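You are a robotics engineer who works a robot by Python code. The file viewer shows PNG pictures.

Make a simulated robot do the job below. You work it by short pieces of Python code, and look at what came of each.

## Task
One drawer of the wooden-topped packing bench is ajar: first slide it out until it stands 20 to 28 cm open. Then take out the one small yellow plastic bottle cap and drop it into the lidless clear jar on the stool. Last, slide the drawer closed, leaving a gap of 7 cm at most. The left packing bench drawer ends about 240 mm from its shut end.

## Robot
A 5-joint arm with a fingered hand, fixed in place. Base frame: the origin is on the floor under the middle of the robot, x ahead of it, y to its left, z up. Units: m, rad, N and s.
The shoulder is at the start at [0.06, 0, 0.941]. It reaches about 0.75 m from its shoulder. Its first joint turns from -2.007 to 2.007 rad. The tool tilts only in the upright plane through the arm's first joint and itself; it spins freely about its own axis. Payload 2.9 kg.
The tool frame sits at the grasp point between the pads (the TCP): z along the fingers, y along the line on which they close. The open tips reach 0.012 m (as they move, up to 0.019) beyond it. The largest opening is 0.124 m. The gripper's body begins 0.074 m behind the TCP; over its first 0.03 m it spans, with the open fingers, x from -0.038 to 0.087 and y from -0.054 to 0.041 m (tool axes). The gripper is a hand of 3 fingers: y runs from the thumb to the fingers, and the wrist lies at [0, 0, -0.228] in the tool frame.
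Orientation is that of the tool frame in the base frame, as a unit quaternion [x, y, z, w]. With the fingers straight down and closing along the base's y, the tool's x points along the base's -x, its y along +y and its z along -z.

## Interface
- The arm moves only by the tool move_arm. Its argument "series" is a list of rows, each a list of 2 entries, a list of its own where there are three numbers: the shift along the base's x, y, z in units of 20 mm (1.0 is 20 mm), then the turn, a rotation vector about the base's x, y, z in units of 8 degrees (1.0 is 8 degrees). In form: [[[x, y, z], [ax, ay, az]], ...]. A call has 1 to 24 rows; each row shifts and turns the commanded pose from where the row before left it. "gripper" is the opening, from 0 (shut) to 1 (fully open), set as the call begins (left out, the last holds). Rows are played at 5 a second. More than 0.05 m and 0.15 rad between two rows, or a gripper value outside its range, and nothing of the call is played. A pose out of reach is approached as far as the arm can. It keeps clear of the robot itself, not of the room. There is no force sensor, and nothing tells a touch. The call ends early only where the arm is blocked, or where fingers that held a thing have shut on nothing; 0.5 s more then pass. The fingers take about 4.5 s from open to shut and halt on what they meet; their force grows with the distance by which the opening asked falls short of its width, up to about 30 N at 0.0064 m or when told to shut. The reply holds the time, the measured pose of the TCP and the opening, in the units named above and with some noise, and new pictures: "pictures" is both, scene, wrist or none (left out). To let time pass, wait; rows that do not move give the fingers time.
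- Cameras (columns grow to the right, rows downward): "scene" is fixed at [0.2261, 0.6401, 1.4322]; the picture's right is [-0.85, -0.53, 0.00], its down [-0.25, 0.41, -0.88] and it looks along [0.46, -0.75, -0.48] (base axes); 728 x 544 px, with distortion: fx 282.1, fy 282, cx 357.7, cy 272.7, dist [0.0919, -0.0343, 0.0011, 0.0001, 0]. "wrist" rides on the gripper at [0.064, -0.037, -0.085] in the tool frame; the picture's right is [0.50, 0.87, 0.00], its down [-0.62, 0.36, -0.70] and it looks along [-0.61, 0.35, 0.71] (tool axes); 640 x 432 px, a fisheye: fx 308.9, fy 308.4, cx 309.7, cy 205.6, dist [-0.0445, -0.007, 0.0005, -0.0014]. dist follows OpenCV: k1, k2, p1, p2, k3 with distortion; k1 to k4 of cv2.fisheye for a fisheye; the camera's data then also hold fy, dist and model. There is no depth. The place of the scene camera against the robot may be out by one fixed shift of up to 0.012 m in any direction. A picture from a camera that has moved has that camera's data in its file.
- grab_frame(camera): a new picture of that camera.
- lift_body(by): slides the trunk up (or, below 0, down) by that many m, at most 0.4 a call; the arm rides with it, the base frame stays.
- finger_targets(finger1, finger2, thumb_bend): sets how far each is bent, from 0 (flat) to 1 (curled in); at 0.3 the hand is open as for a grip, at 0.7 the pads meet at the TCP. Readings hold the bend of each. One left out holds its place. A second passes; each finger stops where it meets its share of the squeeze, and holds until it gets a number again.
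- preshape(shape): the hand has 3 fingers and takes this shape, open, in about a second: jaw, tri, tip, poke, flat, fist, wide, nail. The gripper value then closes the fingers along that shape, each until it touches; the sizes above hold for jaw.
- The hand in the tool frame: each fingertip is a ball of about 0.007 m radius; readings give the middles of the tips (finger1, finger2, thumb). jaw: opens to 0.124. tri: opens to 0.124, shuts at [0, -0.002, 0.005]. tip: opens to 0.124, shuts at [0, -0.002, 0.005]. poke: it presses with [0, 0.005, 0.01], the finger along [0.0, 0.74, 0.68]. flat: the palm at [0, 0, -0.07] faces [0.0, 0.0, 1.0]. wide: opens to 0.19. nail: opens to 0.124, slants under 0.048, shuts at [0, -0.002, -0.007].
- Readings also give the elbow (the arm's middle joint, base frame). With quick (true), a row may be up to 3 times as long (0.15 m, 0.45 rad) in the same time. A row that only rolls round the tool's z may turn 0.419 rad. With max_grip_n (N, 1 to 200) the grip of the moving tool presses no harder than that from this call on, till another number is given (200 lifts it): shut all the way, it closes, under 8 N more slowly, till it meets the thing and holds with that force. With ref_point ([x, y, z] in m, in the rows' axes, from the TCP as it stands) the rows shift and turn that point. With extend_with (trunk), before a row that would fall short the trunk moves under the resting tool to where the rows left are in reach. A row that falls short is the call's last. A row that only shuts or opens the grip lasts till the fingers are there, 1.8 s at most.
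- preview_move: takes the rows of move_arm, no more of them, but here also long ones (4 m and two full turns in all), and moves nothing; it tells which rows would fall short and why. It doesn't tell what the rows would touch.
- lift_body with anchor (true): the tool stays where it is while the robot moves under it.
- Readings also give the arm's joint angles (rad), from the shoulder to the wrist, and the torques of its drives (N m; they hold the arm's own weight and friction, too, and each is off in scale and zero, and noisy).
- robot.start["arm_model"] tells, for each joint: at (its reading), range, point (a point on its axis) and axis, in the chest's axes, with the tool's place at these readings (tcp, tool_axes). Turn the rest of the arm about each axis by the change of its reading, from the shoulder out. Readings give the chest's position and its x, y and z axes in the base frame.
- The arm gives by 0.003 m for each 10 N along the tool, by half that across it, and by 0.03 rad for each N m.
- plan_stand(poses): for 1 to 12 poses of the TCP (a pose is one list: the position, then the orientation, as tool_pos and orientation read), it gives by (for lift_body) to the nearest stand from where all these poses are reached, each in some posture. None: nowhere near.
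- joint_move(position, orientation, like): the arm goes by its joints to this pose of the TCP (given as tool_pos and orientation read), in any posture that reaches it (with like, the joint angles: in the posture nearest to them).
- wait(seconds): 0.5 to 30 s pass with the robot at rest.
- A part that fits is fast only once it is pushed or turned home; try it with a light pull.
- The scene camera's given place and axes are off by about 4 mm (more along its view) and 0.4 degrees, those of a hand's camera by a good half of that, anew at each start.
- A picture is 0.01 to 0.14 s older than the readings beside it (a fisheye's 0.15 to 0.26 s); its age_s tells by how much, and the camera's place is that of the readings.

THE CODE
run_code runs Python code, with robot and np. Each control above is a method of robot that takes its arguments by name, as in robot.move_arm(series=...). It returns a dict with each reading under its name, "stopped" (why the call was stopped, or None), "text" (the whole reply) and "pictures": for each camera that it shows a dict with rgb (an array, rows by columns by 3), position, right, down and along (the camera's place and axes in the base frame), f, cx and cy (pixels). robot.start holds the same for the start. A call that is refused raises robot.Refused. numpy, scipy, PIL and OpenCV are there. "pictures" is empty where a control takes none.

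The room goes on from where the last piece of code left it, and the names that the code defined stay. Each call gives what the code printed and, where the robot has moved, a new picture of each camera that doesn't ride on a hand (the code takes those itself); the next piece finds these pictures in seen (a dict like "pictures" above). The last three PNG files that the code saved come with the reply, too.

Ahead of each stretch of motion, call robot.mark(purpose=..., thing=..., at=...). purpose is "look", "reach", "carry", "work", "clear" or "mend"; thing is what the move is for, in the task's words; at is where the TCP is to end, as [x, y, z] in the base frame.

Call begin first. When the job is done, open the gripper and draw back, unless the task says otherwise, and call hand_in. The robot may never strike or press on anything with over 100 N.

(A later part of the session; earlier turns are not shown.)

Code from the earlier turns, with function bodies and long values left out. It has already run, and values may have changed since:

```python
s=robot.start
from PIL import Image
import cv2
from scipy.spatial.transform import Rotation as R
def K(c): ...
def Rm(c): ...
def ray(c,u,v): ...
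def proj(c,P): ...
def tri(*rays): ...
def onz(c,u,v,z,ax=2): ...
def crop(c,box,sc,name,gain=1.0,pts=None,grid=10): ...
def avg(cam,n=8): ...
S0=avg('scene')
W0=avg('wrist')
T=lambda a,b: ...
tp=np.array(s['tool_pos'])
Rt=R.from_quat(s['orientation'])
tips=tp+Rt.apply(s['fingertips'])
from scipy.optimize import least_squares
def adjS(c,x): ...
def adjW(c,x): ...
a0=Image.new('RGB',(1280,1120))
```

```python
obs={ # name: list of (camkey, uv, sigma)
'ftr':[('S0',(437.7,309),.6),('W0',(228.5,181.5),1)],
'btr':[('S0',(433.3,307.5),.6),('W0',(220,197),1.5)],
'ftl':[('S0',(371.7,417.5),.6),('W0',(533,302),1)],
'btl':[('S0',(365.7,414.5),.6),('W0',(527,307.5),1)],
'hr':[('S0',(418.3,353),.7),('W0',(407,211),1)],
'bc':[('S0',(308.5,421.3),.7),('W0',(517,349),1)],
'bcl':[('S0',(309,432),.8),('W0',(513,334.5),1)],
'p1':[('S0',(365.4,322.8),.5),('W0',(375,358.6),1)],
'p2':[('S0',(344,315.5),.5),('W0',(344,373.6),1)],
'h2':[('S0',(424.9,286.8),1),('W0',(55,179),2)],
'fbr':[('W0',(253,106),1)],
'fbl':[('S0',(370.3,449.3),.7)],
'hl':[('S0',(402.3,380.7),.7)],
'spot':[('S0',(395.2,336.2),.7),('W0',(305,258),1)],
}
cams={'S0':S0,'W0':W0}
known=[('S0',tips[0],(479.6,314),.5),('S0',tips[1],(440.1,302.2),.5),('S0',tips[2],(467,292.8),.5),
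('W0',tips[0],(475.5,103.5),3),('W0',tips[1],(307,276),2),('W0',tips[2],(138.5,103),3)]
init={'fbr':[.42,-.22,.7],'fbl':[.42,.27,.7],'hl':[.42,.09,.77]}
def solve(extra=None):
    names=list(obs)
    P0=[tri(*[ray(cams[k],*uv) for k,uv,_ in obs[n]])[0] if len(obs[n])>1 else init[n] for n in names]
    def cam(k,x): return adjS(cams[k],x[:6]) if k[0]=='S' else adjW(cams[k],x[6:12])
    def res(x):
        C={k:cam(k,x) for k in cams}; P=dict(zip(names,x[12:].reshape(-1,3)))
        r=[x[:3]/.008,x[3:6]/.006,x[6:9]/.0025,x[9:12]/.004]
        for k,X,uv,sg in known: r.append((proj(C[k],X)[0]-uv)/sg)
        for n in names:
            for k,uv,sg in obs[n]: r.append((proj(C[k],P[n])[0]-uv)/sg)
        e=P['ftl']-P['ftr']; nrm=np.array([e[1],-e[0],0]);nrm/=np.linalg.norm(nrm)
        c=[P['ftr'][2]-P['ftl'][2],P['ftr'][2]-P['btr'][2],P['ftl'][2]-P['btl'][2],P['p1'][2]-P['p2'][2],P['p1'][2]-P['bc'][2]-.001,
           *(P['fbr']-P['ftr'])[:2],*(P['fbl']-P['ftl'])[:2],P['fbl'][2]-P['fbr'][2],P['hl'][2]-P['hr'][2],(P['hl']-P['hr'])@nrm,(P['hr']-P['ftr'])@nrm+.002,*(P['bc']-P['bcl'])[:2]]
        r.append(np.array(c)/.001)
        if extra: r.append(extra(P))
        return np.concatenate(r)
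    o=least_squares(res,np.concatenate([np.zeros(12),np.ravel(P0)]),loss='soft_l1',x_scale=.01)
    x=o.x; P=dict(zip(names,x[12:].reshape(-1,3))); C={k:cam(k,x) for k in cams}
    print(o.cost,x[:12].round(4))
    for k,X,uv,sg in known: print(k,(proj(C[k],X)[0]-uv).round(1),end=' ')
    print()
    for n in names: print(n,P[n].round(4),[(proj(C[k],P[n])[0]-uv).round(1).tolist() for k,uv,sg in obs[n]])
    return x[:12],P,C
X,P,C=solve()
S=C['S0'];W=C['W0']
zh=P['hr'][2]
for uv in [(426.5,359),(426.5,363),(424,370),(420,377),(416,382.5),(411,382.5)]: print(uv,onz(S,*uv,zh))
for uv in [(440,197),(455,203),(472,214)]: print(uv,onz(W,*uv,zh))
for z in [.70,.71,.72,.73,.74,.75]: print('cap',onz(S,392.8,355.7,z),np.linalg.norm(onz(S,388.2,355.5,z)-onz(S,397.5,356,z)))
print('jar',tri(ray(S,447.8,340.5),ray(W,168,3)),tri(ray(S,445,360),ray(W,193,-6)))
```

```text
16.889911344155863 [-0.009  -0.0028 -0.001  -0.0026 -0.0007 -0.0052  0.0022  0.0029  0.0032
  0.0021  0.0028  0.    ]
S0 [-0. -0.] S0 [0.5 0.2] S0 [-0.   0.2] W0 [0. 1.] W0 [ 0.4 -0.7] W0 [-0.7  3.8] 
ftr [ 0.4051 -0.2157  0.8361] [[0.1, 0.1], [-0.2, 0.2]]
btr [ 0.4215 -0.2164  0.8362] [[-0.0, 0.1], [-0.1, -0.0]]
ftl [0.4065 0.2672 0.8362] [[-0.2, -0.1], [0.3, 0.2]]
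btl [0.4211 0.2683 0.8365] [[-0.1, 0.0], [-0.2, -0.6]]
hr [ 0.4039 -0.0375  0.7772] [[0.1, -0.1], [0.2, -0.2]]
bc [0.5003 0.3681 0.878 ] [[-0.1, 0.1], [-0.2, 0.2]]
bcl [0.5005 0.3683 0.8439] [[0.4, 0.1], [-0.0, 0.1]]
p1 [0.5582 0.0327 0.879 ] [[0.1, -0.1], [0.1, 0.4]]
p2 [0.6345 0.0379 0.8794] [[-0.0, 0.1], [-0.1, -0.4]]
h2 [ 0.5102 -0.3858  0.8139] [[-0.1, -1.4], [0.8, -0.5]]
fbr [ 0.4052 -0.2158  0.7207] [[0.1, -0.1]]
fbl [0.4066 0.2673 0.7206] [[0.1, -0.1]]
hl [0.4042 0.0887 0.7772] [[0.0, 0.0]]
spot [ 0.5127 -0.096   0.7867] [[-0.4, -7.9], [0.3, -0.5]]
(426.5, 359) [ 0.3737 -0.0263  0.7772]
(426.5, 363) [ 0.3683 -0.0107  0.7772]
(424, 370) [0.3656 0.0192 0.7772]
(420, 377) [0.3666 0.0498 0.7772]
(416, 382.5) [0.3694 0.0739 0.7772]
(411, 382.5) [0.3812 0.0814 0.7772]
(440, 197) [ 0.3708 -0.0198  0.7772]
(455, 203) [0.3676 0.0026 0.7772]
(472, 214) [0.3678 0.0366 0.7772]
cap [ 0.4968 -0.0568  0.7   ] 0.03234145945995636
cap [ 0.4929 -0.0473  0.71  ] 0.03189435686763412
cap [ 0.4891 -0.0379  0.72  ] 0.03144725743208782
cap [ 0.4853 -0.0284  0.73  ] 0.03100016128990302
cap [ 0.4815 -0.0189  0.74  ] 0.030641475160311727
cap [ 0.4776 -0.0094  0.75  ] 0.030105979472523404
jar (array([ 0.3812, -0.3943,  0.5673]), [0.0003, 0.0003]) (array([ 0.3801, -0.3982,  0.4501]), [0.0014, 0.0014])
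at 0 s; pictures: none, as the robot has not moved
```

```python
obs.pop('spot');obs.pop('h2')
X,P,C=solve();S=C['S0'];W=C['W0']
zb=P['fbr'][2];zh=P['hr'][2]
for uv in [(8,111),(60,136),(95,152.5),(145,173.5),(190,193)]: print('right drawer bottom edge',onz(W,*uv,zb))
print('mount',onz(W,56.5,176,zh),'bar',onz(W,25,134,zh),onz(S,430,283,zh))
for uv in [(0,201),(85,252),(170,286),(290,322),(330,332),(420,344)]: print('edge',onz(W,*uv,P['bc'][2]))
for uv in [(426.5,359),(426.5,363),(424,370),(420,377),(416,382.5)]: print(uv,onz(S,*uv,zh))
for z in [.75,.8]: print('chest',onz(S,508,420,z),onz(S,525,372,z),onz(S,520,465,z))
def ori(pos,tilt,spin):
    # tilt: deg outward from straight down in the arm's plane; spin: base heading (deg) of tool y when upright
    az=np.arctan2(pos[1]-.001,pos[0]-.06)
    R0=R.from_euler('z',spin-90,degrees=True)*R.from_quat([0,1,0,0])
    ax=np.array([np.sin(az),-np.cos(az),0])
    return R.from_rotvec(ax*np.radians(tilt))*R0
for pos,t,sp in [([.371,.026,.770],0,0),([.371,.026,.770],15,0),([.28,.026,.770],0,0),([.28,.026,.770],5,0),([.28,.026,.770],10,0),([.28,.026,.770],15,0),([.39,-.025,.74],0,-45),([.381,-.395,.6],0,-60),([.381,-.395,.6],15,-60),([.5,.026,.777],45,0),([.5,.026,.777],60,0)]:
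    r=robot.plan_stand(poses=[list(pos)+ori(pos,t,sp).as_quat().tolist()]); print(pos,t,r['text'])
```

```text
5.075173375008001 [-0.008  -0.0042 -0.0005 -0.0013  0.0008 -0.0053  0.0023  0.0029  0.003
  0.0017  0.0019 -0.0007]
S0 [-0.  -0.1] S0 [0.5 0.2] S0 [-0.   0.1] W0 [-0.1  1.1] W0 [ 0.5 -1. ] W0 [-0.3  3.8] 
ftr [ 0.4053 -0.2159  0.8361] [[-0.0, 0.0], [-0.2, 0.2]]
btr [ 0.4216 -0.2165  0.8362] [[-0.1, -0.0], [0.0, -0.2]]
ftl [0.4064 0.2667 0.8362] [[-0.2, -0.0], [0.4, 0.2]]
btl [0.4211 0.2678 0.8365] [[-0.1, 0.0], [-0.1, -0.6]]
hr [ 0.4039 -0.0376  0.7772] [[0.0, -0.2], [0.2, -0.2]]
bc [0.5002 0.3676 0.8781] [[-0.1, 0.1], [-0.3, 0.3]]
bcl [0.5004 0.3677 0.8439] [[0.4, 0.1], [-0.1, 0.1]]
p1 [0.558  0.0326 0.8791] [[0.0, -0.1], [0.2, 0.3]]
p2 [0.6343 0.0377 0.8794] [[-0.1, 0.0], [-0.0, -0.6]]
fbr [ 0.4054 -0.216   0.7206] [[0.1, -0.1]]
fbl [0.4064 0.2668 0.7206] [[0.1, -0.1]]
hl [0.4041 0.0885 0.7772] [[-0.0, -0.0]]
right drawer bottom edge [ 0.5488 -0.5859  0.7206]
right drawer bottom edge [ 0.549  -0.4518  0.7206]
right drawer bottom edge [ 0.5503 -0.3856  0.7206]
right drawer bottom edge [ 0.5496 -0.306   0.7206]
right drawer bottom edge [ 0.5514 -0.2411  0.7206]
mount [ 0.5562 -0.416   0.7772] bar [ 0.5119 -0.4738  0.7772] [ 0.5144 -0.4774  0.7772]
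edge [ 0.4972 -0.4241  0.8781]
edge [ 0.5001 -0.3105  0.8781]
edge [ 0.4969 -0.2298  0.8781]
edge [ 0.4976 -0.1198  0.8781]
edge [ 0.5008 -0.0749  0.8781]
edge [0.4973 0.0531 0.8781]
(426.5, 359) [ 0.3735 -0.0263  0.7772]
(426.5, 363) [ 0.3681 -0.0108  0.7772]
(424, 370) [0.3654 0.0191 0.7772]
(420, 377) [0.3664 0.0496 0.7772]
(416, 382.5) [0.3692 0.0737 0.7772]
chest [0.1396 0.0332 0.75  ] [ 0.1155 -0.1632  0.75  ] [0.1057 0.1343 0.75  ]
chest [0.1453 0.0774 0.8   ] [ 0.1231 -0.1046  0.8   ] [0.1139 0.1711 0.8   ]
[0.371, 0.026, 0.77] 0 by: 0.0
[0.371, 0.026, 0.77] 15 by: 0.0
[0.28, 0.026, 0.77] 0 by: 0.0
[0.28, 0.026, 0.77] 5 by: -0.1
[0.28, 0.026, 0.77] 10 by: -0.1
[0.28, 0.026, 0.77] 15 by: -0.1
[0.39, -0.025, 0.74] 0 by: 0.0
[0.381, -0.395, 0.6] 0 by: None
[0.381, -0.395, 0.6] 15 by: -0.1
[0.5, 0.026, 0.777] 45 by: 0.0
[0.5, 0.026, 0.777] 60 by: 0.0
at 0 s; pictures: scene
```

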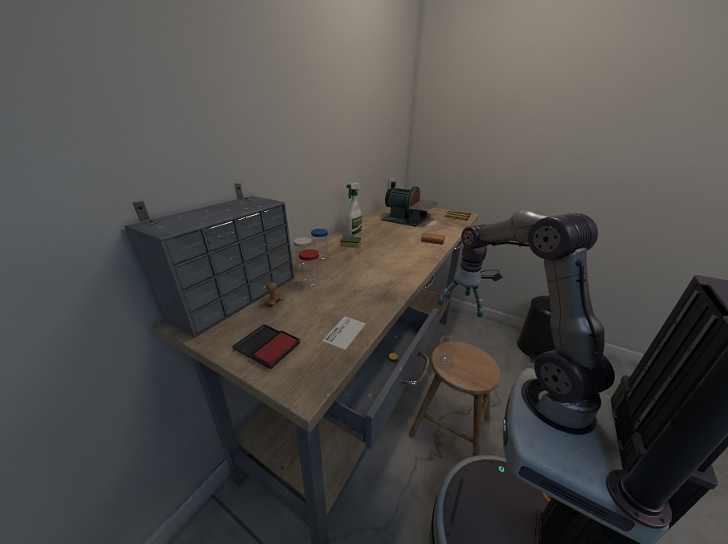

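```python
def totool(p,st): return R.from_quat(st['orientation']).inv().apply(np.array(p)-st['tool_pos'])
u=np.array([.866,.5,0]);n=np.array([.5,-.866,0])
for uv,off in [((502,190),.009),((488,119),.008),((445,370),.004),((475.5,103.5),0)]:
    o,d=ray(W,*uv);o=totool(o,s);d=Rt.inv().apply(d); q=o+d*(off-o@n)/(d@n); print(uv,'r',round(q@u,4),'z',round(q[2],4))
st=s
def path_rows(wps,start=None,step=.02,astep=7.,ease=True):
    # wps: list of (pos,tilt,spin); the first is the present commanded one
    A=np.array([list(p)+[t,sp] for p,t,sp in wps],float)
    seg=[max(np.linalg.norm((b-a)[:3])/step,np.linalg.norm((b-a)[3:])/astep,1e-3) for a,b in zip(A[:-1],A[1:])]
    L=np.concatenate([[0],np.cumsum(seg)])
    from scipy.interpolate import PchipInterpolator
    f=PchipInterpolator(L,A)
    N=int(min(24,max(2,np.ceil(L[-1]*(1.25 if ease else 1)))))
    t=np.linspace(0,1,N+1)
    if ease: t=.45*t+.55*(3*t**2-2*t**3)
    Q=f(t*L[-1]); rows=[]
    pp=np.array(start['tool_pos']) if start else Q[0,:3]; pr=R.from_quat(start['orientation']) if start else ori(Q[0,:3],*Q[0,3:])
    for q in Q[1:]:
        r=ori(q[:3],q[3],q[4]); rows.append([((q[:3]-pp)/.02).tolist(),(np.degrees((r*pr.inv()).as_rotvec())/8).tolist()]); pp=q[:3];pr=r
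    return rows
cur=([.3291,-.1981,.9065],0,90)
tg=([.352,.026,.92],15,0)
rows=path_rows([cur,tg],step=.025,astep=6.5)
print(len(rows),np.abs(np.array(rows)).max(0)); print(robot.preview_move(series=rows)['text'])
```

```text
(502, 190) r 0.0549 z -0.0418
(488, 119) r 0.0642 z -0.0154
(445, 370) r 0.032 z -0.0734
(475.5, 103.5) r 0.0687 z 0.0057
18 [[0.0808882  0.79157407 0.04768519]
 [0.19989651 0.17168941 0.78614035]]
every row is in reach
fingertips at the last pose, as now bent (base frame): [[0.386, 0.084, 0.925], [0.386, -0.034, 0.923], [0.286, 0.026, 0.897]]
at 0 s; pictures: scene
```

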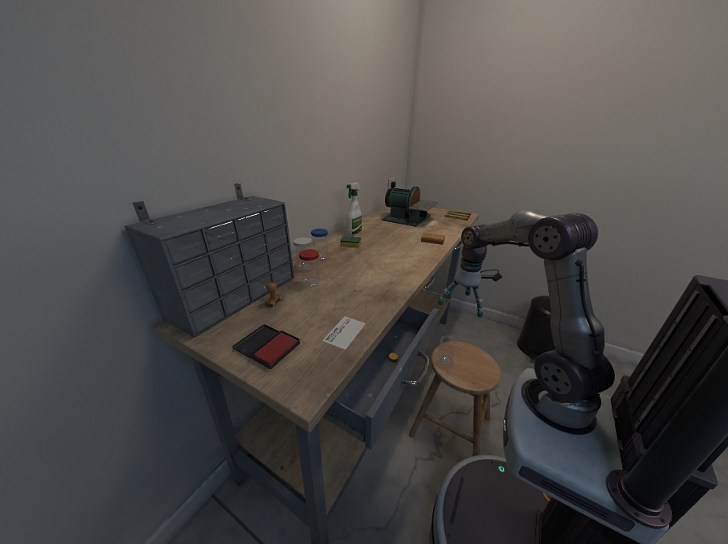

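```python
def show(r):
    print({k:r[k] for k in ['t','stopped','tool_pos','orientation','finger_gap','fingertips','joint angles','joint torques','chest position']})
robot.mark(purpose='reach',thing='handle of the ajar packing bench drawer',at=[.370,.026,.772])
r=robot.move_arm(series=rows,gripper=.45); show(r)
stA=r; SA=avg('scene',4); WA=avg('wrist',4)
r=robot.lift_body(by=-.1); show(r)
stB=r; SB=avg('scene',4); WB=avg('wrist',4)
def tipsof(st): return np.array(st['tool_pos'])+R.from_quat(st['orientation']).apply(st['fingertips'])
hp=np.array([P['hl'],P['hr'],[.366,0,zh],[.366,.026,zh],[.366,.05,zh]])
crop(WA,(0,0,640,432),2,'a.png',1.6,grid=40,pts=proj(adjW(WA,X[6:]),np.vstack([hp,tipsof(stA)])))
crop(WB,(0,0,640,432),2,'b.png',1.6,grid=40,pts=proj(adjW(WB,X[6:]),np.vstack([hp,tipsof(stB)])))
crop(SB,(370,290,480,400),10,'c.png',1.6,pts=proj(adjS(SB,X),np.vstack([hp,tipsof(stB)])))
```

```text
{'t': 4.1, 'stopped': None, 'tool_pos': [0.3511, 0.0243, 0.9191], 'orientation': [0.702, 0.7, 0.099, 0.085], 'finger_gap': 0.0552, 'fingertips': [[0.0295, 0.017, 0.0046], [-0.0302, 0.0162, 0.0053], [-0.0006, -0.0351, 0.0045]], 'joint angles': [-0.08, -0.024, 0.0, 2.173, 0.0, 0.731, 0.084], 'joint torques': [-0.33, -3.61, -0.05, -2.4, 0.05, -0.18, 0.02], 'chest position': [-0.0004, 0.0017, 0.941]}
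{'t': 5.9, 'stopped': None, 'tool_pos': [0.3513, 0.0246, 0.8204], 'orientation': [0.701, 0.701, 0.1, 0.085], 'finger_gap': 0.0552, 'fingertips': [[0.0295, 0.017, 0.0046], [-0.0302, 0.0162, 0.0053], [-0.0006, -0.0351, 0.0045]], 'joint angles': [-0.082, -0.024, 0.0, 2.171, 0.0, 0.733, 0.086], 'joint torques': [-0.12, -2.95, 0.21, -2.14, 0.03, -0.18, 0.0], 'chest position': [-0.0005, 0.0001, 0.8423]}
at 6 s; pictures: scene, a.png, b.png, c.png
```

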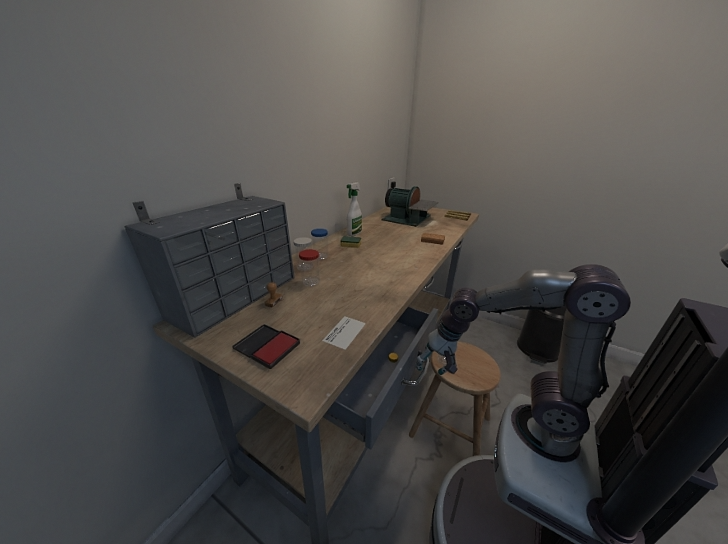

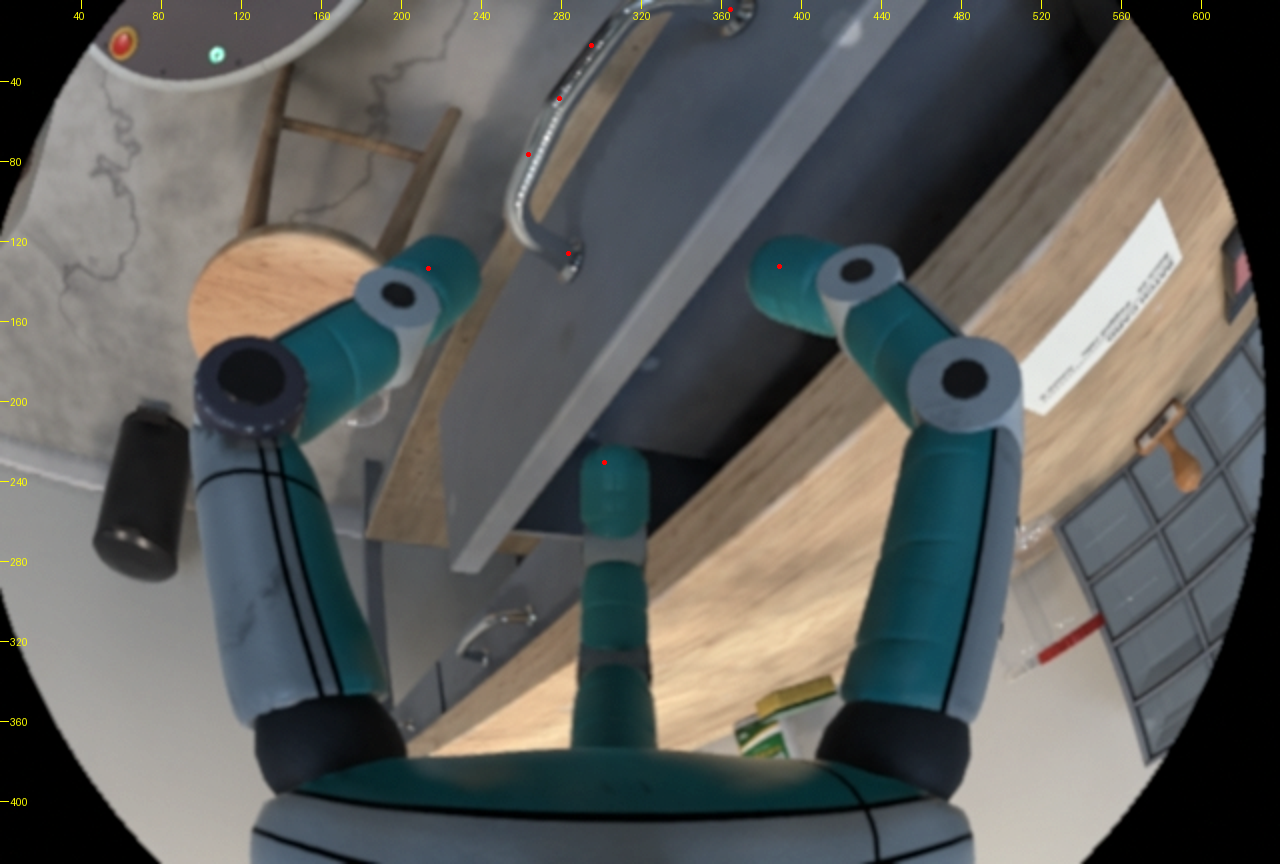

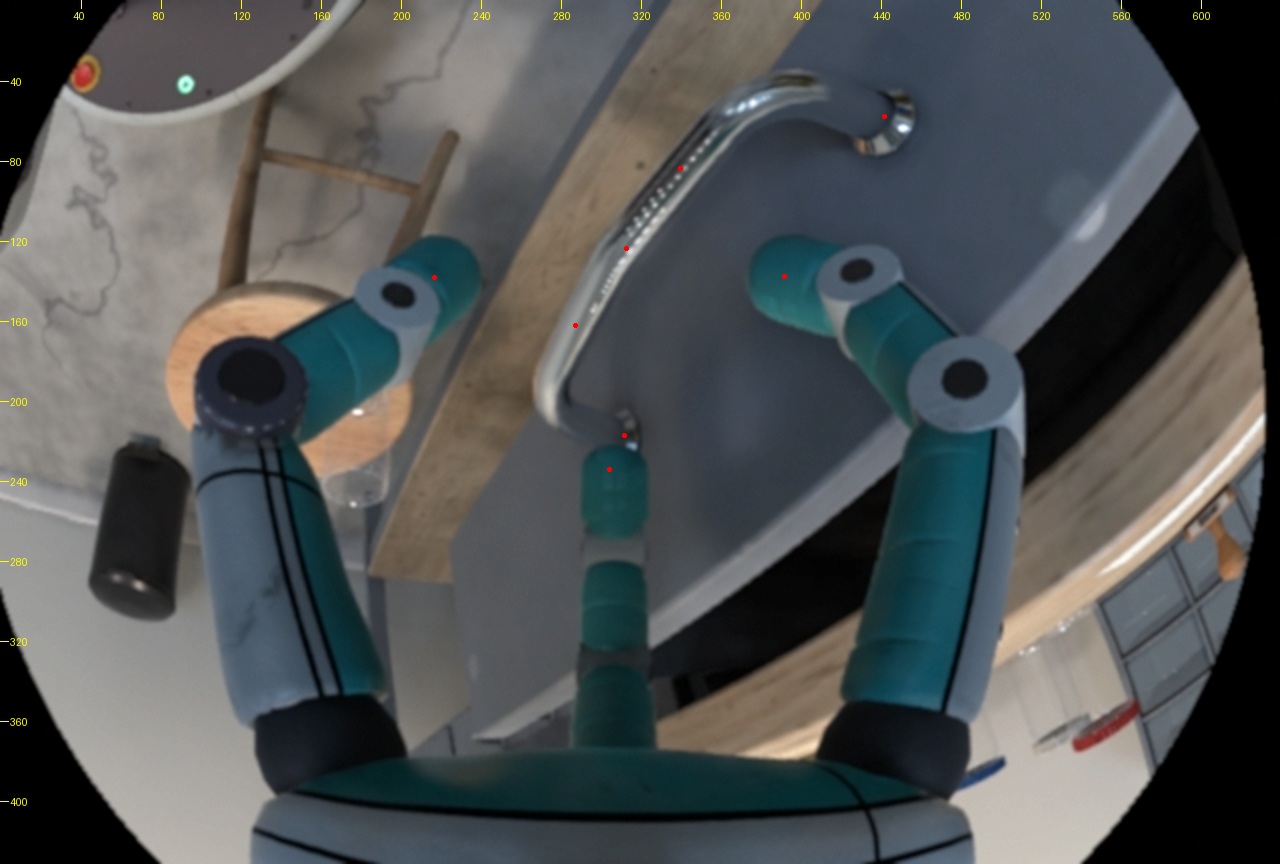

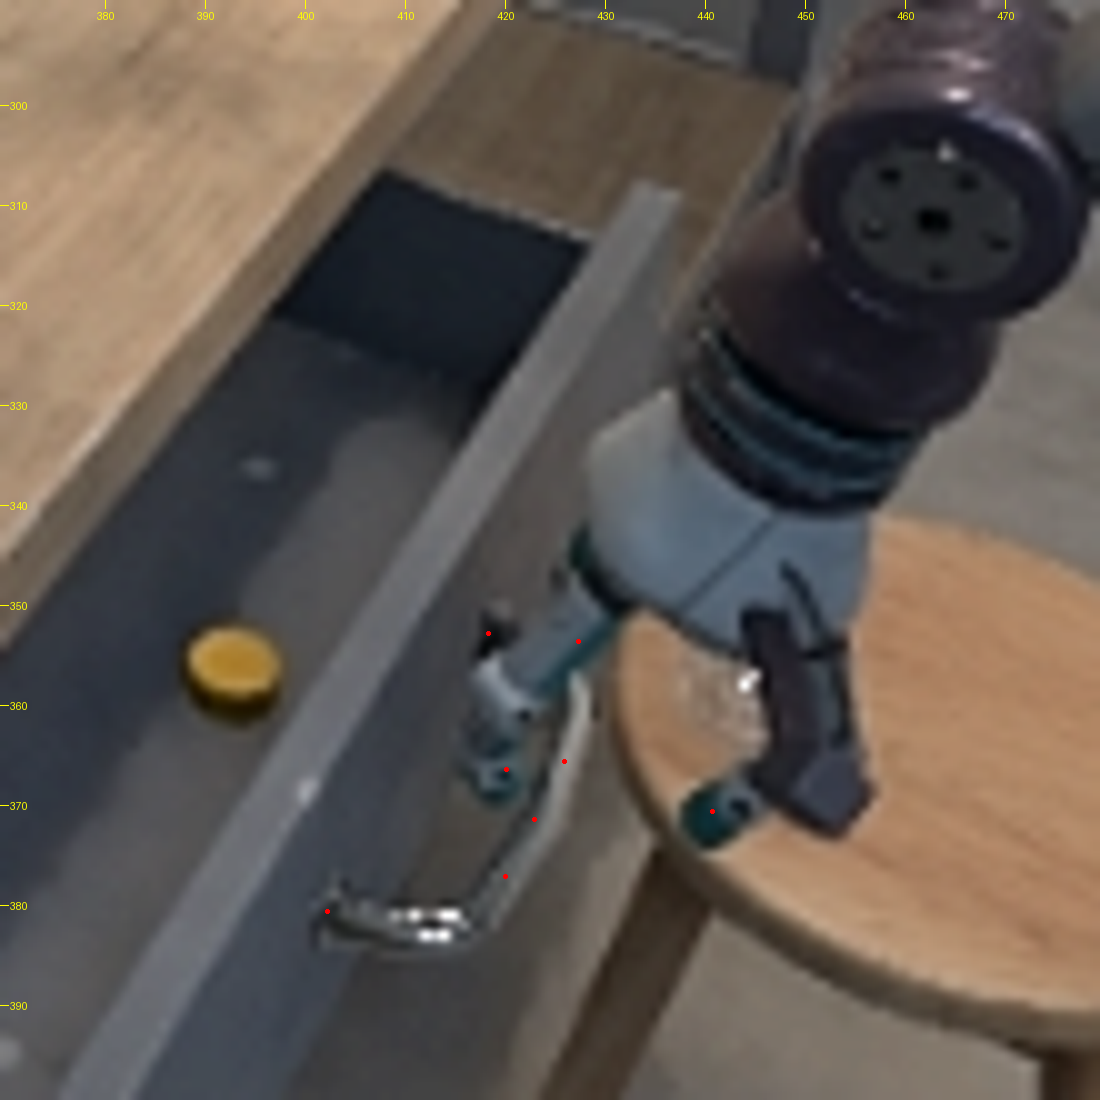

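```python
cur=([.352,.026,.82],15,0); tg=([.3715,.0265,.7755],15,0)
rows=path_rows([cur,tg],step=.012)
r=robot.move_arm(series=rows); show(r)
Z=[[[0,0,0],[0,0,0]]]
if r['stopped'] is None:
    r=robot.move_arm(series=Z,gripper=0,max_grip_n=20); show(r)
stC=r; SC=avg('scene',4); WC=avg('wrist',4)
crop(WC,(0,0,640,432),2,'b.png',1.6,grid=40,pts=proj(adjW(WC,X[6:]),np.vstack([hp,tipsof(stC)])))
crop(SC,(370,300,480,410),10,'c.png',1.6,pts=proj(adjS(SC,X),np.vstack([hp,tipsof(stC)])))
cur=tg
```

```text
{'t': 7.4, 'stopped': None, 'tool_pos': [0.3716, 0.0255, 0.7735], 'orientation': [0.702, 0.7, 0.099, 0.085], 'finger_gap': 0.0552, 'fingertips': [[0.0295, 0.017, 0.0046], [-0.0302, 0.0162, 0.0053], [-0.0006, -0.0351, 0.0045]], 'joint angles': [-0.08, 0.119, 0.0, 2.224, 0.0, 0.538, 0.084], 'joint torques': [-0.39, -3.63, 0.03, -2.12, 0.05, -0.17, 0.03], 'chest position': [-0.0004, 0.0002, 0.8423]}
{'t': 10.1, 'stopped': None, 'tool_pos': [0.3701, 0.0263, 0.773], 'orientation': [0.702, 0.7, 0.099, 0.085], 'finger_gap': 0.0064, 'fingertips': [[0.004, 0.0025, 0.0029], [-0.003, 0.0022, 0.0033], [0.0001, -0.008, 0.0034]], 'joint angles': [-0.082, 0.12, 0.0, 2.231, 0.0, 0.529, 0.084], 'joint torques': [0.48, -5.46, 0.18, -3.93, 0.01, -1.16, -0.03], 'chest position': [-0.0004, 0.0003, 0.8422]}
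at 10 s; pictures: scene, b.png, c.png
```

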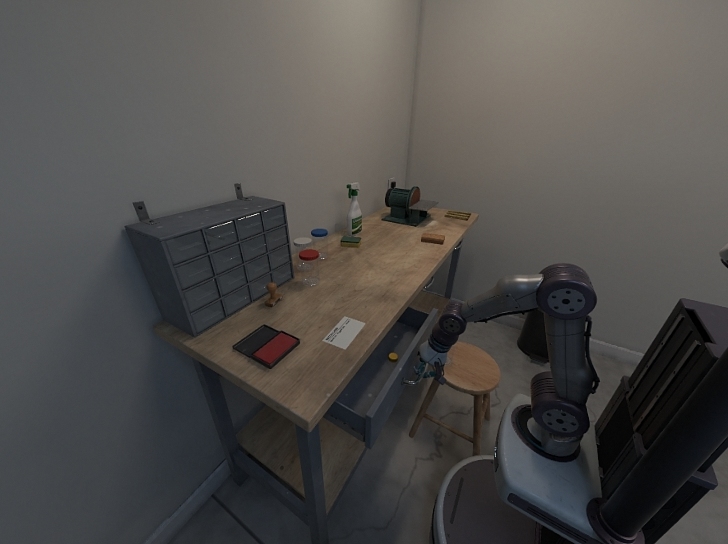

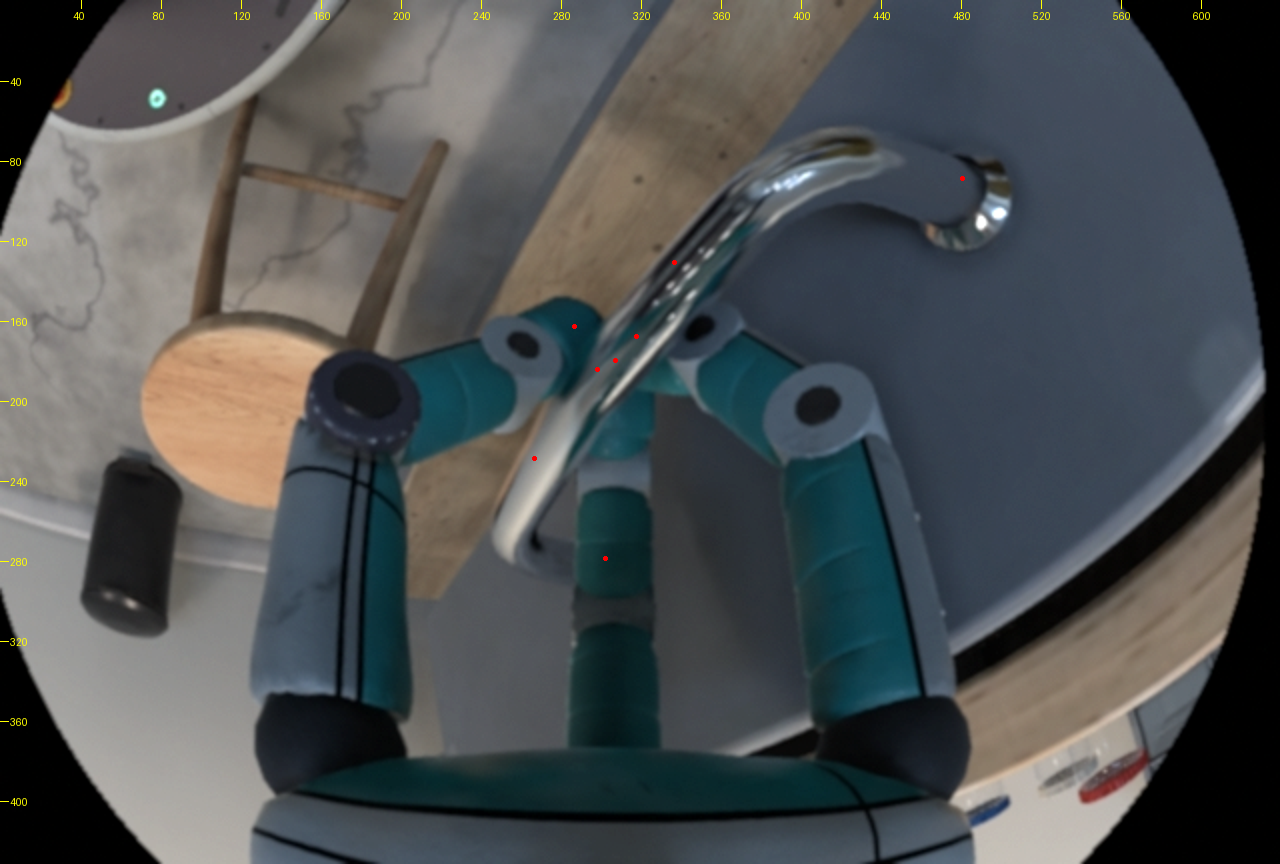

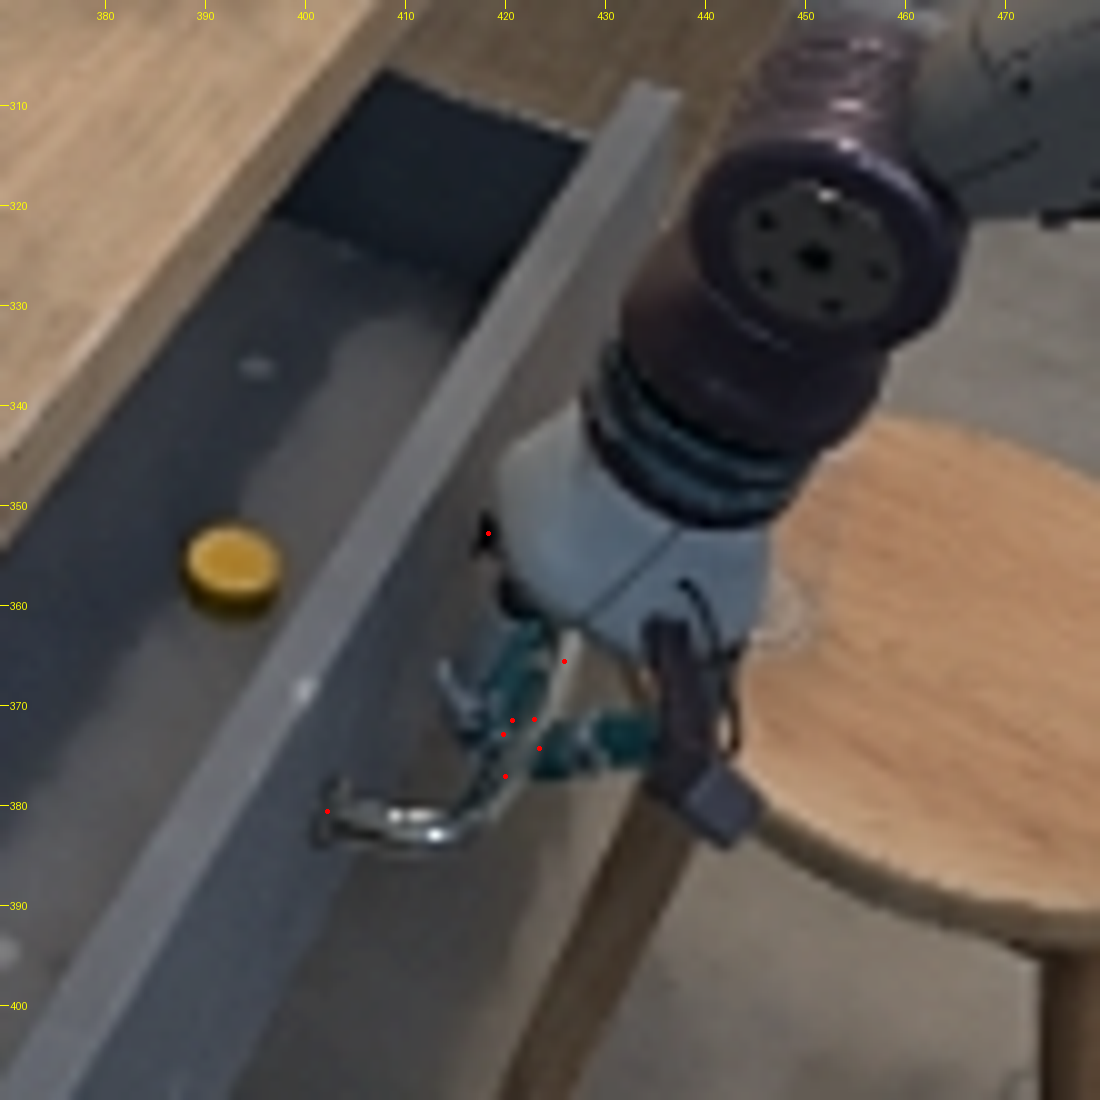

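```python
tg=([.3715-.083,.0265,.7755],14,0)
rows=path_rows([cur,tg],step=.009)
pv=robot.preview_move(series=rows)['text'];print(pv)
if pv.startswith('every'):
    robot.mark(purpose='work',thing='slide out the ajar packing bench drawer',at=tg[0])
    r=robot.move_arm(series=rows); show(r); cur=tg
    stD=r; SD=avg('scene',6); WD=avg('wrist',4)
    pts=np.array([P[k] for k in ['ftr','btr','ftl','btl','fbl','hl']])-[.08,0,0]
    crop(WD,(0,0,640,432),2,'b.png',1.6,grid=40)
    crop(SD,(370,295,510,475),7,'c.png',1.6,pts=proj(adjS(SD,X),pts))
```

```text
every row is in reach
fingertips at the last pose, as now bent (base frame): [[0.29, 0.029, 0.773], [0.29, 0.022, 0.772], [0.281, 0.025, 0.77]]
{'t': 12.8, 'stopped': None, 'tool_pos': [0.2893, 0.0263, 0.7726], 'orientation': [0.704, 0.699, 0.095, 0.078], 'finger_gap': 0.0059, 'fingertips': [[0.0034, 0.0019, 0.0046], [-0.003, 0.0022, 0.0033], [0.0001, -0.008, 0.0034]], 'joint angles': [-0.108, -0.126, 0.0, 2.515, 0.0, 0.506, 0.113], 'joint torques': [0.7, -3.47, -0.09, -2.93, 0.0, 0.19, -0.04], 'chest position': [-0.0, 0.0005, 0.8422]}
at 13 s; pictures: scene, b.png, c.png
```

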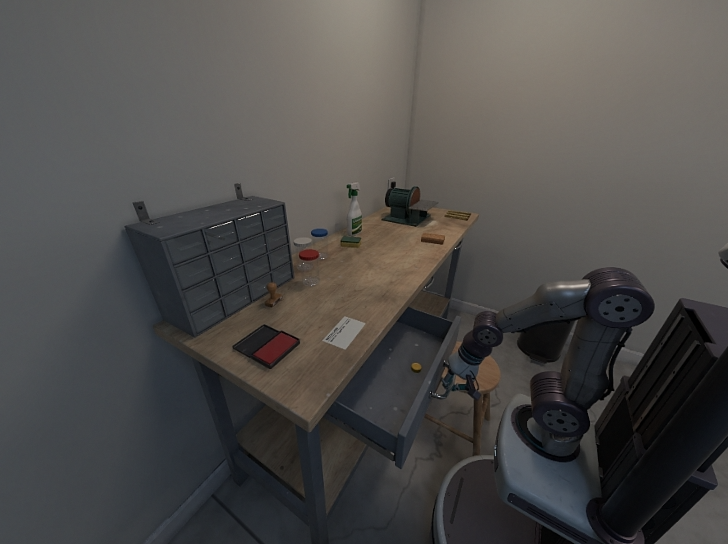

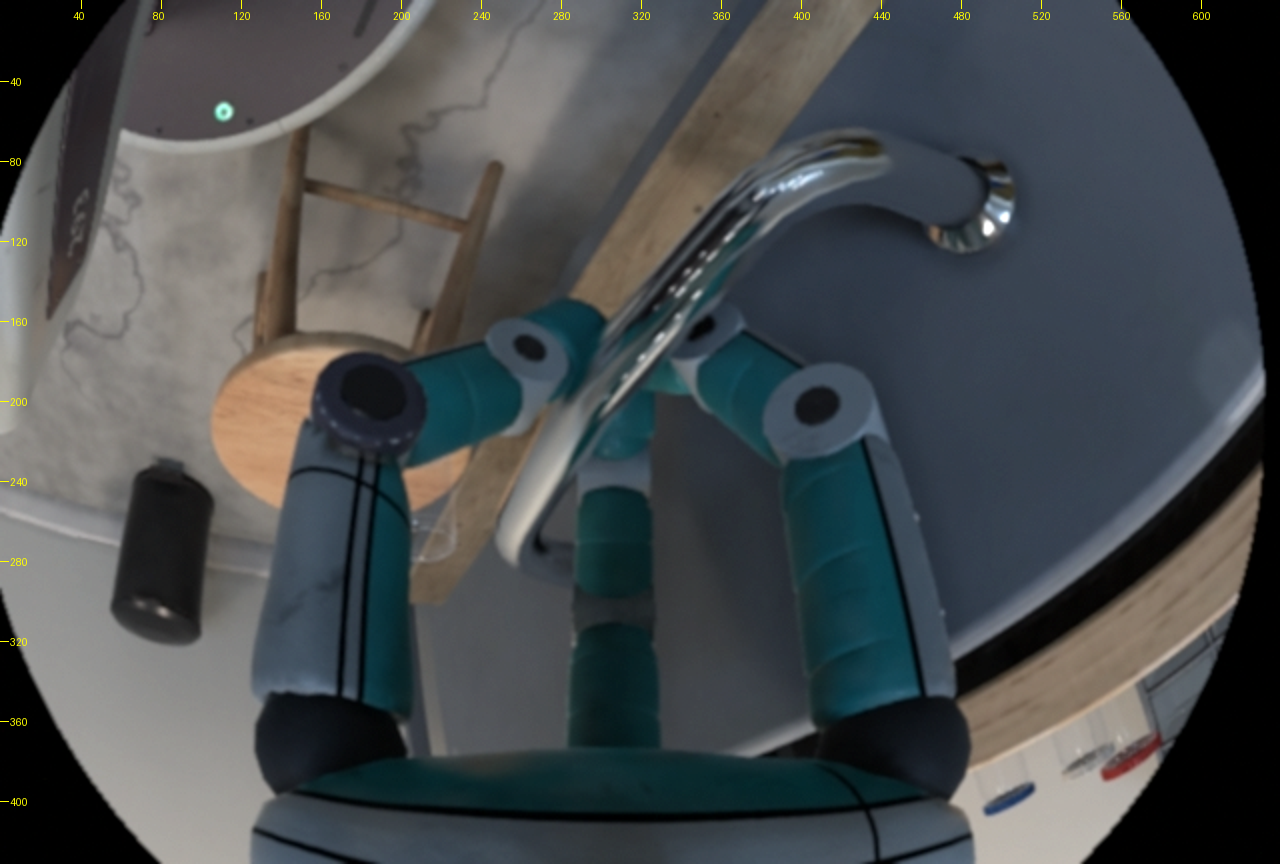

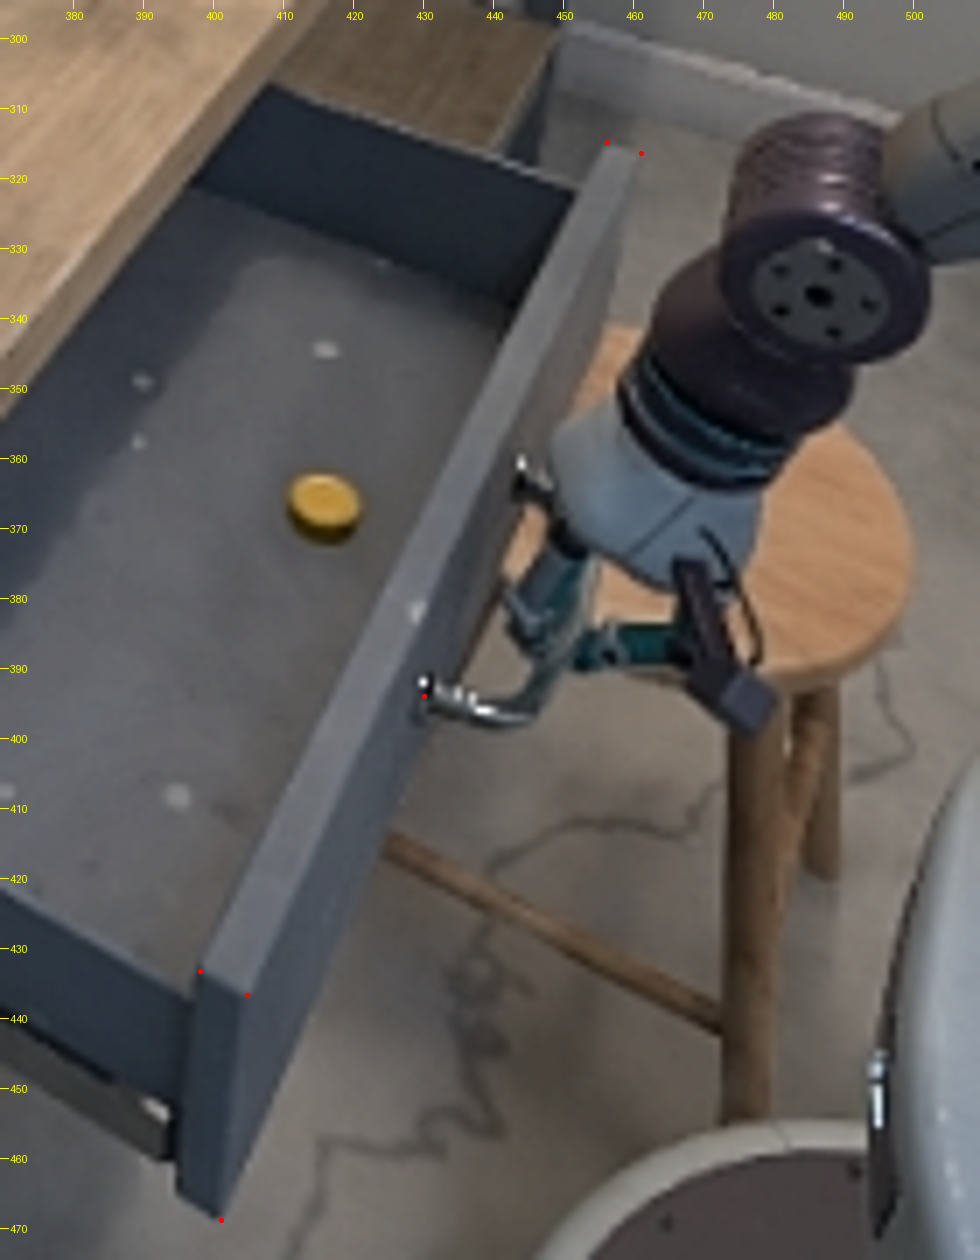

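```python
def cen(c,u,v,rad=3,mode='bright'):
    a=c['rgb'].astype(float); g=a.mean(2) if mode=='bright' else (a[...,0]-a[...,2])
    u0,v0=int(round(u)),int(round(v)); p=g[v0-rad:v0+rad+1,u0-rad:u0+rad+1]
    lo=np.median(np.r_[p[0],p[-1],p[:,0],p[:,-1]]); w=np.clip((p-lo)/(p.max()-lo)-.35,0,.35)
    yy,xx=np.mgrid[-rad:rad+1,-rad:rad+1]; return u0+(w*xx).sum()/w.sum(),v0+(w*yy).sum()/w.sum()
def shifttri(a,b,d=.08):
    o1,d1=ray(S,*a);o2,d2=ray(S,*b); return tri((o1-[d,0,0],d1),(o2,d2))
for a,b,m,rad in [((392.8,355.7),(415.7,366.3),'y',8),((395.2,336.2),(416,344.4),'bright',3),((369.6,394.7),(394.7,408.2),'bright',3),((400,368.6),(428.8,381.6),'bright',2)]:
    a=cen(S0,*a,rad,m);b=cen(SD,*b,rad,m);print(np.round(a,2),np.round(b,2),shifttri(a,b))
print('floor/side seam',onz(S,420,330.3,-.205,1),onz(S,440,338.3,-.205,1))
crop(WB,(140,170,220,270),10,'a.png',1.5)
crop(WA,(140,140,220,230),10,'b.png',1.5)
crop(S0,(425,325,470,375),20,'c.png',1.8,grid=5)
```

```text
[392.9  356.02] [415.87 366.28] (array([ 0.4013, -0.0204,  0.7366]), [0.0004, 0.0004])
[395.3 336.4] [415.99 344.51] (array([ 0.4407, -0.1278,  0.7225]), [0.0001, 0.0001])
[369.76 394.8 ] [394.94 408.17] (array([0.4014, 0.1358, 0.7187]), [0.0, 0.0])
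[400.29 368.51] [429.12 381.85] (array([0.3289, 0.1006, 0.8322]), [0.0003, 0.0003])
floor/side seam [ 0.4546 -0.205   0.7255] [ 0.3786 -0.205   0.7226]
at 13 s; pictures: a.png, b.png, c.png
```

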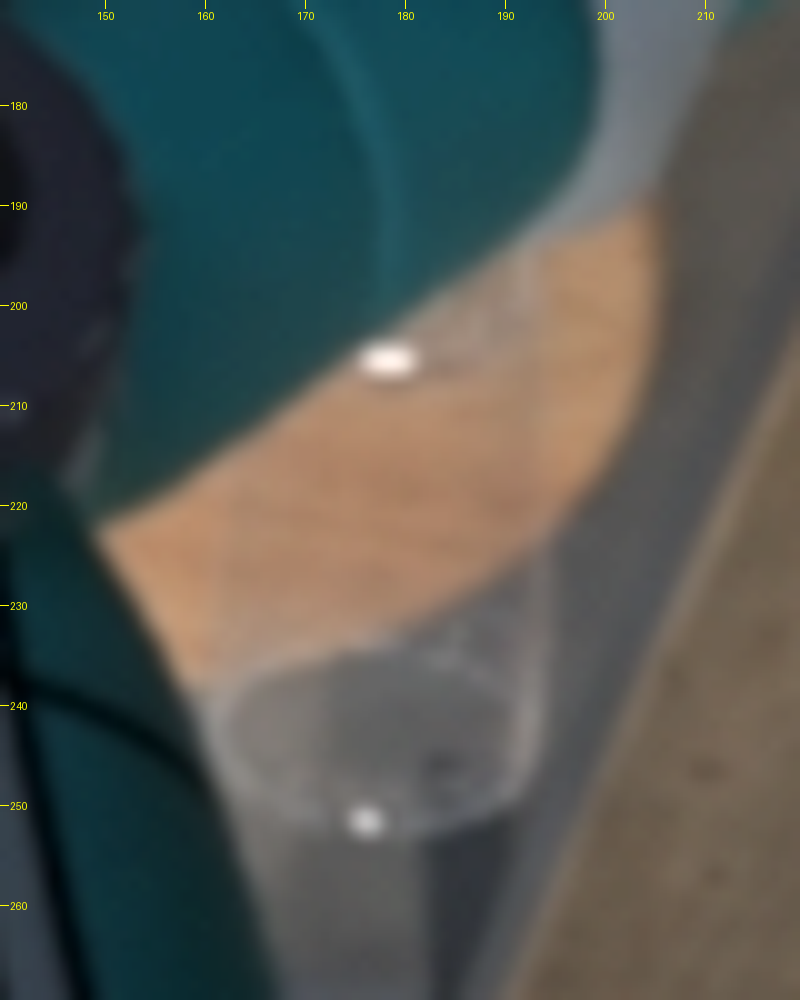

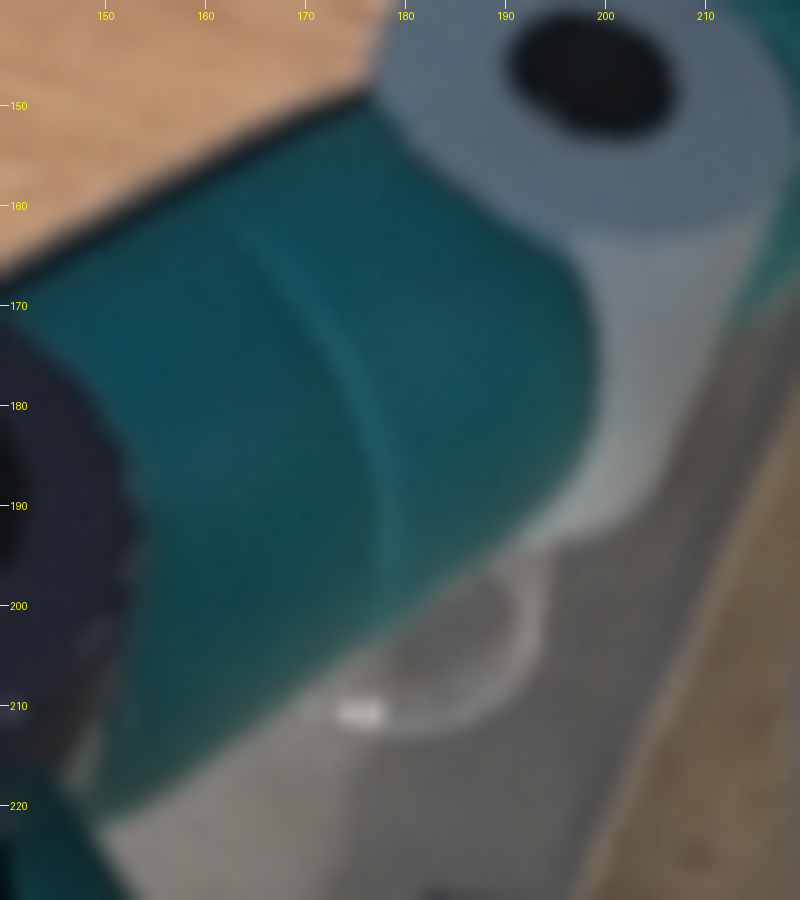

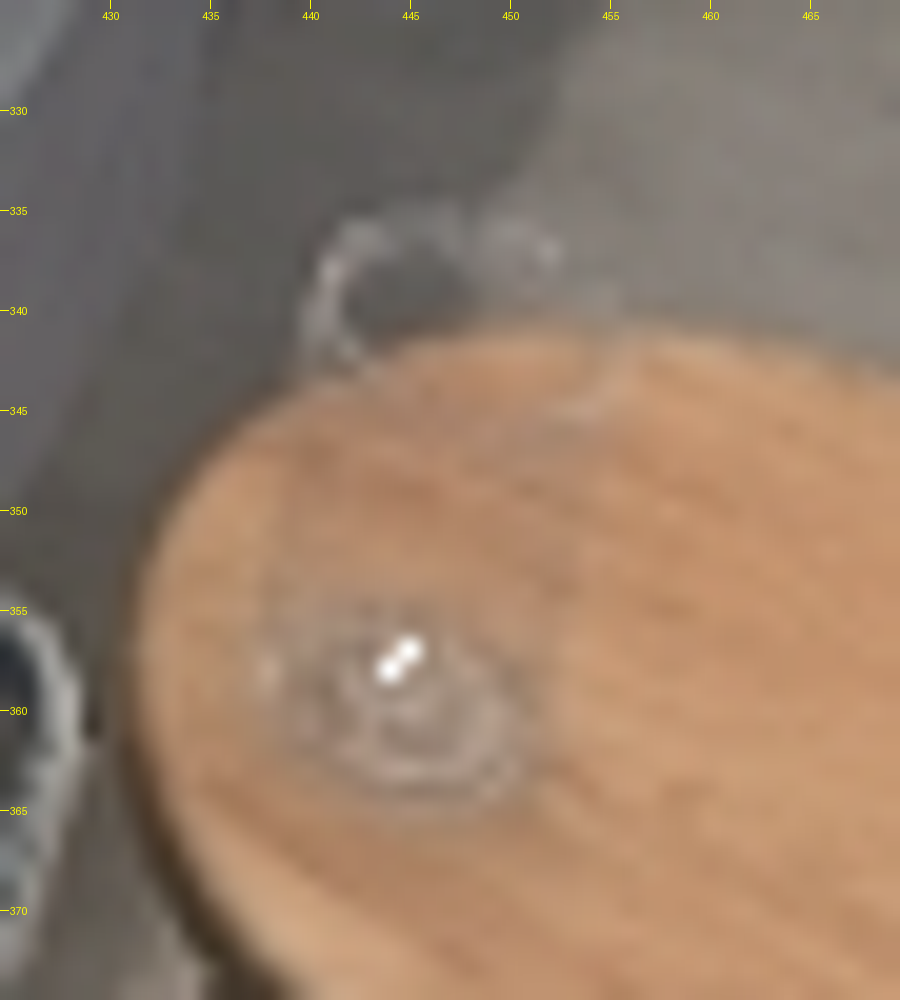

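```python
WBc=adjW(WB,X[6:])
print('jar',tri(ray(S,448,340.5),ray(W,168,3),ray(WBc,177,243.3)))
def hand_spheres(rt=.035):
    L=[]
    for a in [30,150,270]:
        u=np.array([np.cos(np.radians(a)),np.sin(np.radians(a)),0])
        for r_,z,rad in [(rt,.005,.0075),(rt+.009,-.012,.01),(.054,-.042,.011),(.044,-.057,.01),(.032,-.075,.011)]: L.append([*(u*r_+[0,0,z]),rad])
    L+= [[.066,-.038,-.09,.021]]
    for z in [-.1,-.13,-.16,-.19]: L.append([0,0,z,.042])
    L.append([0,0,-.228,.05])
    return np.array(L)
def clear(rows,cur,boxes,rt=.035):
    H=hand_spheres(rt); p=np.array(cur[0],float); r=ori(*cur); out=[]
    for d,w in rows:
        m=[]
        for k in range(2):
            p=p+np.array(d)*.01; r=R.from_rotvec(np.radians(np.array(w)*4))*r
            c=p+r.apply(H[:,:3]); m.append([ (np.linalg.norm(np.maximum(np.maximum(np.array(lo)-c,c-np.array(hi)),0),axis=1)-H[:,3]).min() for lo,hi in boxes])
        out.append(np.r_[p,np.min(m,0)])
    return np.round(out,3)
front=([.325,-.217,.72],[.342,.268,.837]); top=([.497,-1.2,.843],[1.1,.37,.879]); side=([.34,-.212,.715],[.8,-.2,.815])
tg=([.400,-.018,.80],0,-60)
wps=[cur,([.283,.025,.83],13,0),([.30,.016,.875],8,-15),([.345,.0,.885],4,-38),([.392,-.014,.865],1,-56),tg]
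rows=path_rows(wps,step=.02,astep=6)
print(len(rows),np.linalg.norm(np.array(rows),axis=2).max(0));print(clear(rows,cur,[front,top]));print(robot.preview_move(series=rows)['text'])
```

```text
jar (array([ 0.3805, -0.3951,  0.5659]), [0.0003, 0.0011, 0.001])
20 [0.9650463  0.88384504]
[[ 0.286  0.026  0.784  0.009  0.183]
 [ 0.285  0.026  0.795  0.011  0.184]
 [ 0.283  0.026  0.808  0.012  0.186]
 [ 0.283  0.025  0.822  0.013  0.185]
 [ 0.284  0.024  0.837  0.014  0.184]
 [ 0.288  0.022  0.855  0.014  0.177]
 [ 0.296  0.018  0.871  0.02   0.164]
 [ 0.304  0.014  0.877  0.028  0.153]
 [ 0.314  0.01   0.881  0.031  0.14 ]
 [ 0.326  0.006  0.883  0.033  0.126]
 [ 0.339  0.002  0.885  0.034  0.111]
 [ 0.353 -0.002  0.884  0.033  0.095]
 [ 0.371 -0.008  0.879  0.029  0.075]
 [ 0.386 -0.012  0.872  0.028  0.058]
 [ 0.393 -0.014  0.863  0.029  0.047]
 [ 0.396 -0.016  0.852  0.029  0.039]
 [ 0.398 -0.017  0.838  0.026  0.034]
 [ 0.399 -0.018  0.824  0.025  0.033]
 [ 0.4   -0.018  0.811  0.024  0.032]
 [ 0.4   -0.018  0.8    0.02   0.032]]
every row is in reach
fingertips at the last pose, as now bent (base frame): [[0.404, -0.019, 0.795], [0.398, -0.023, 0.796], [0.395, -0.013, 0.796]]
at 13 s; pictures: scene
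```

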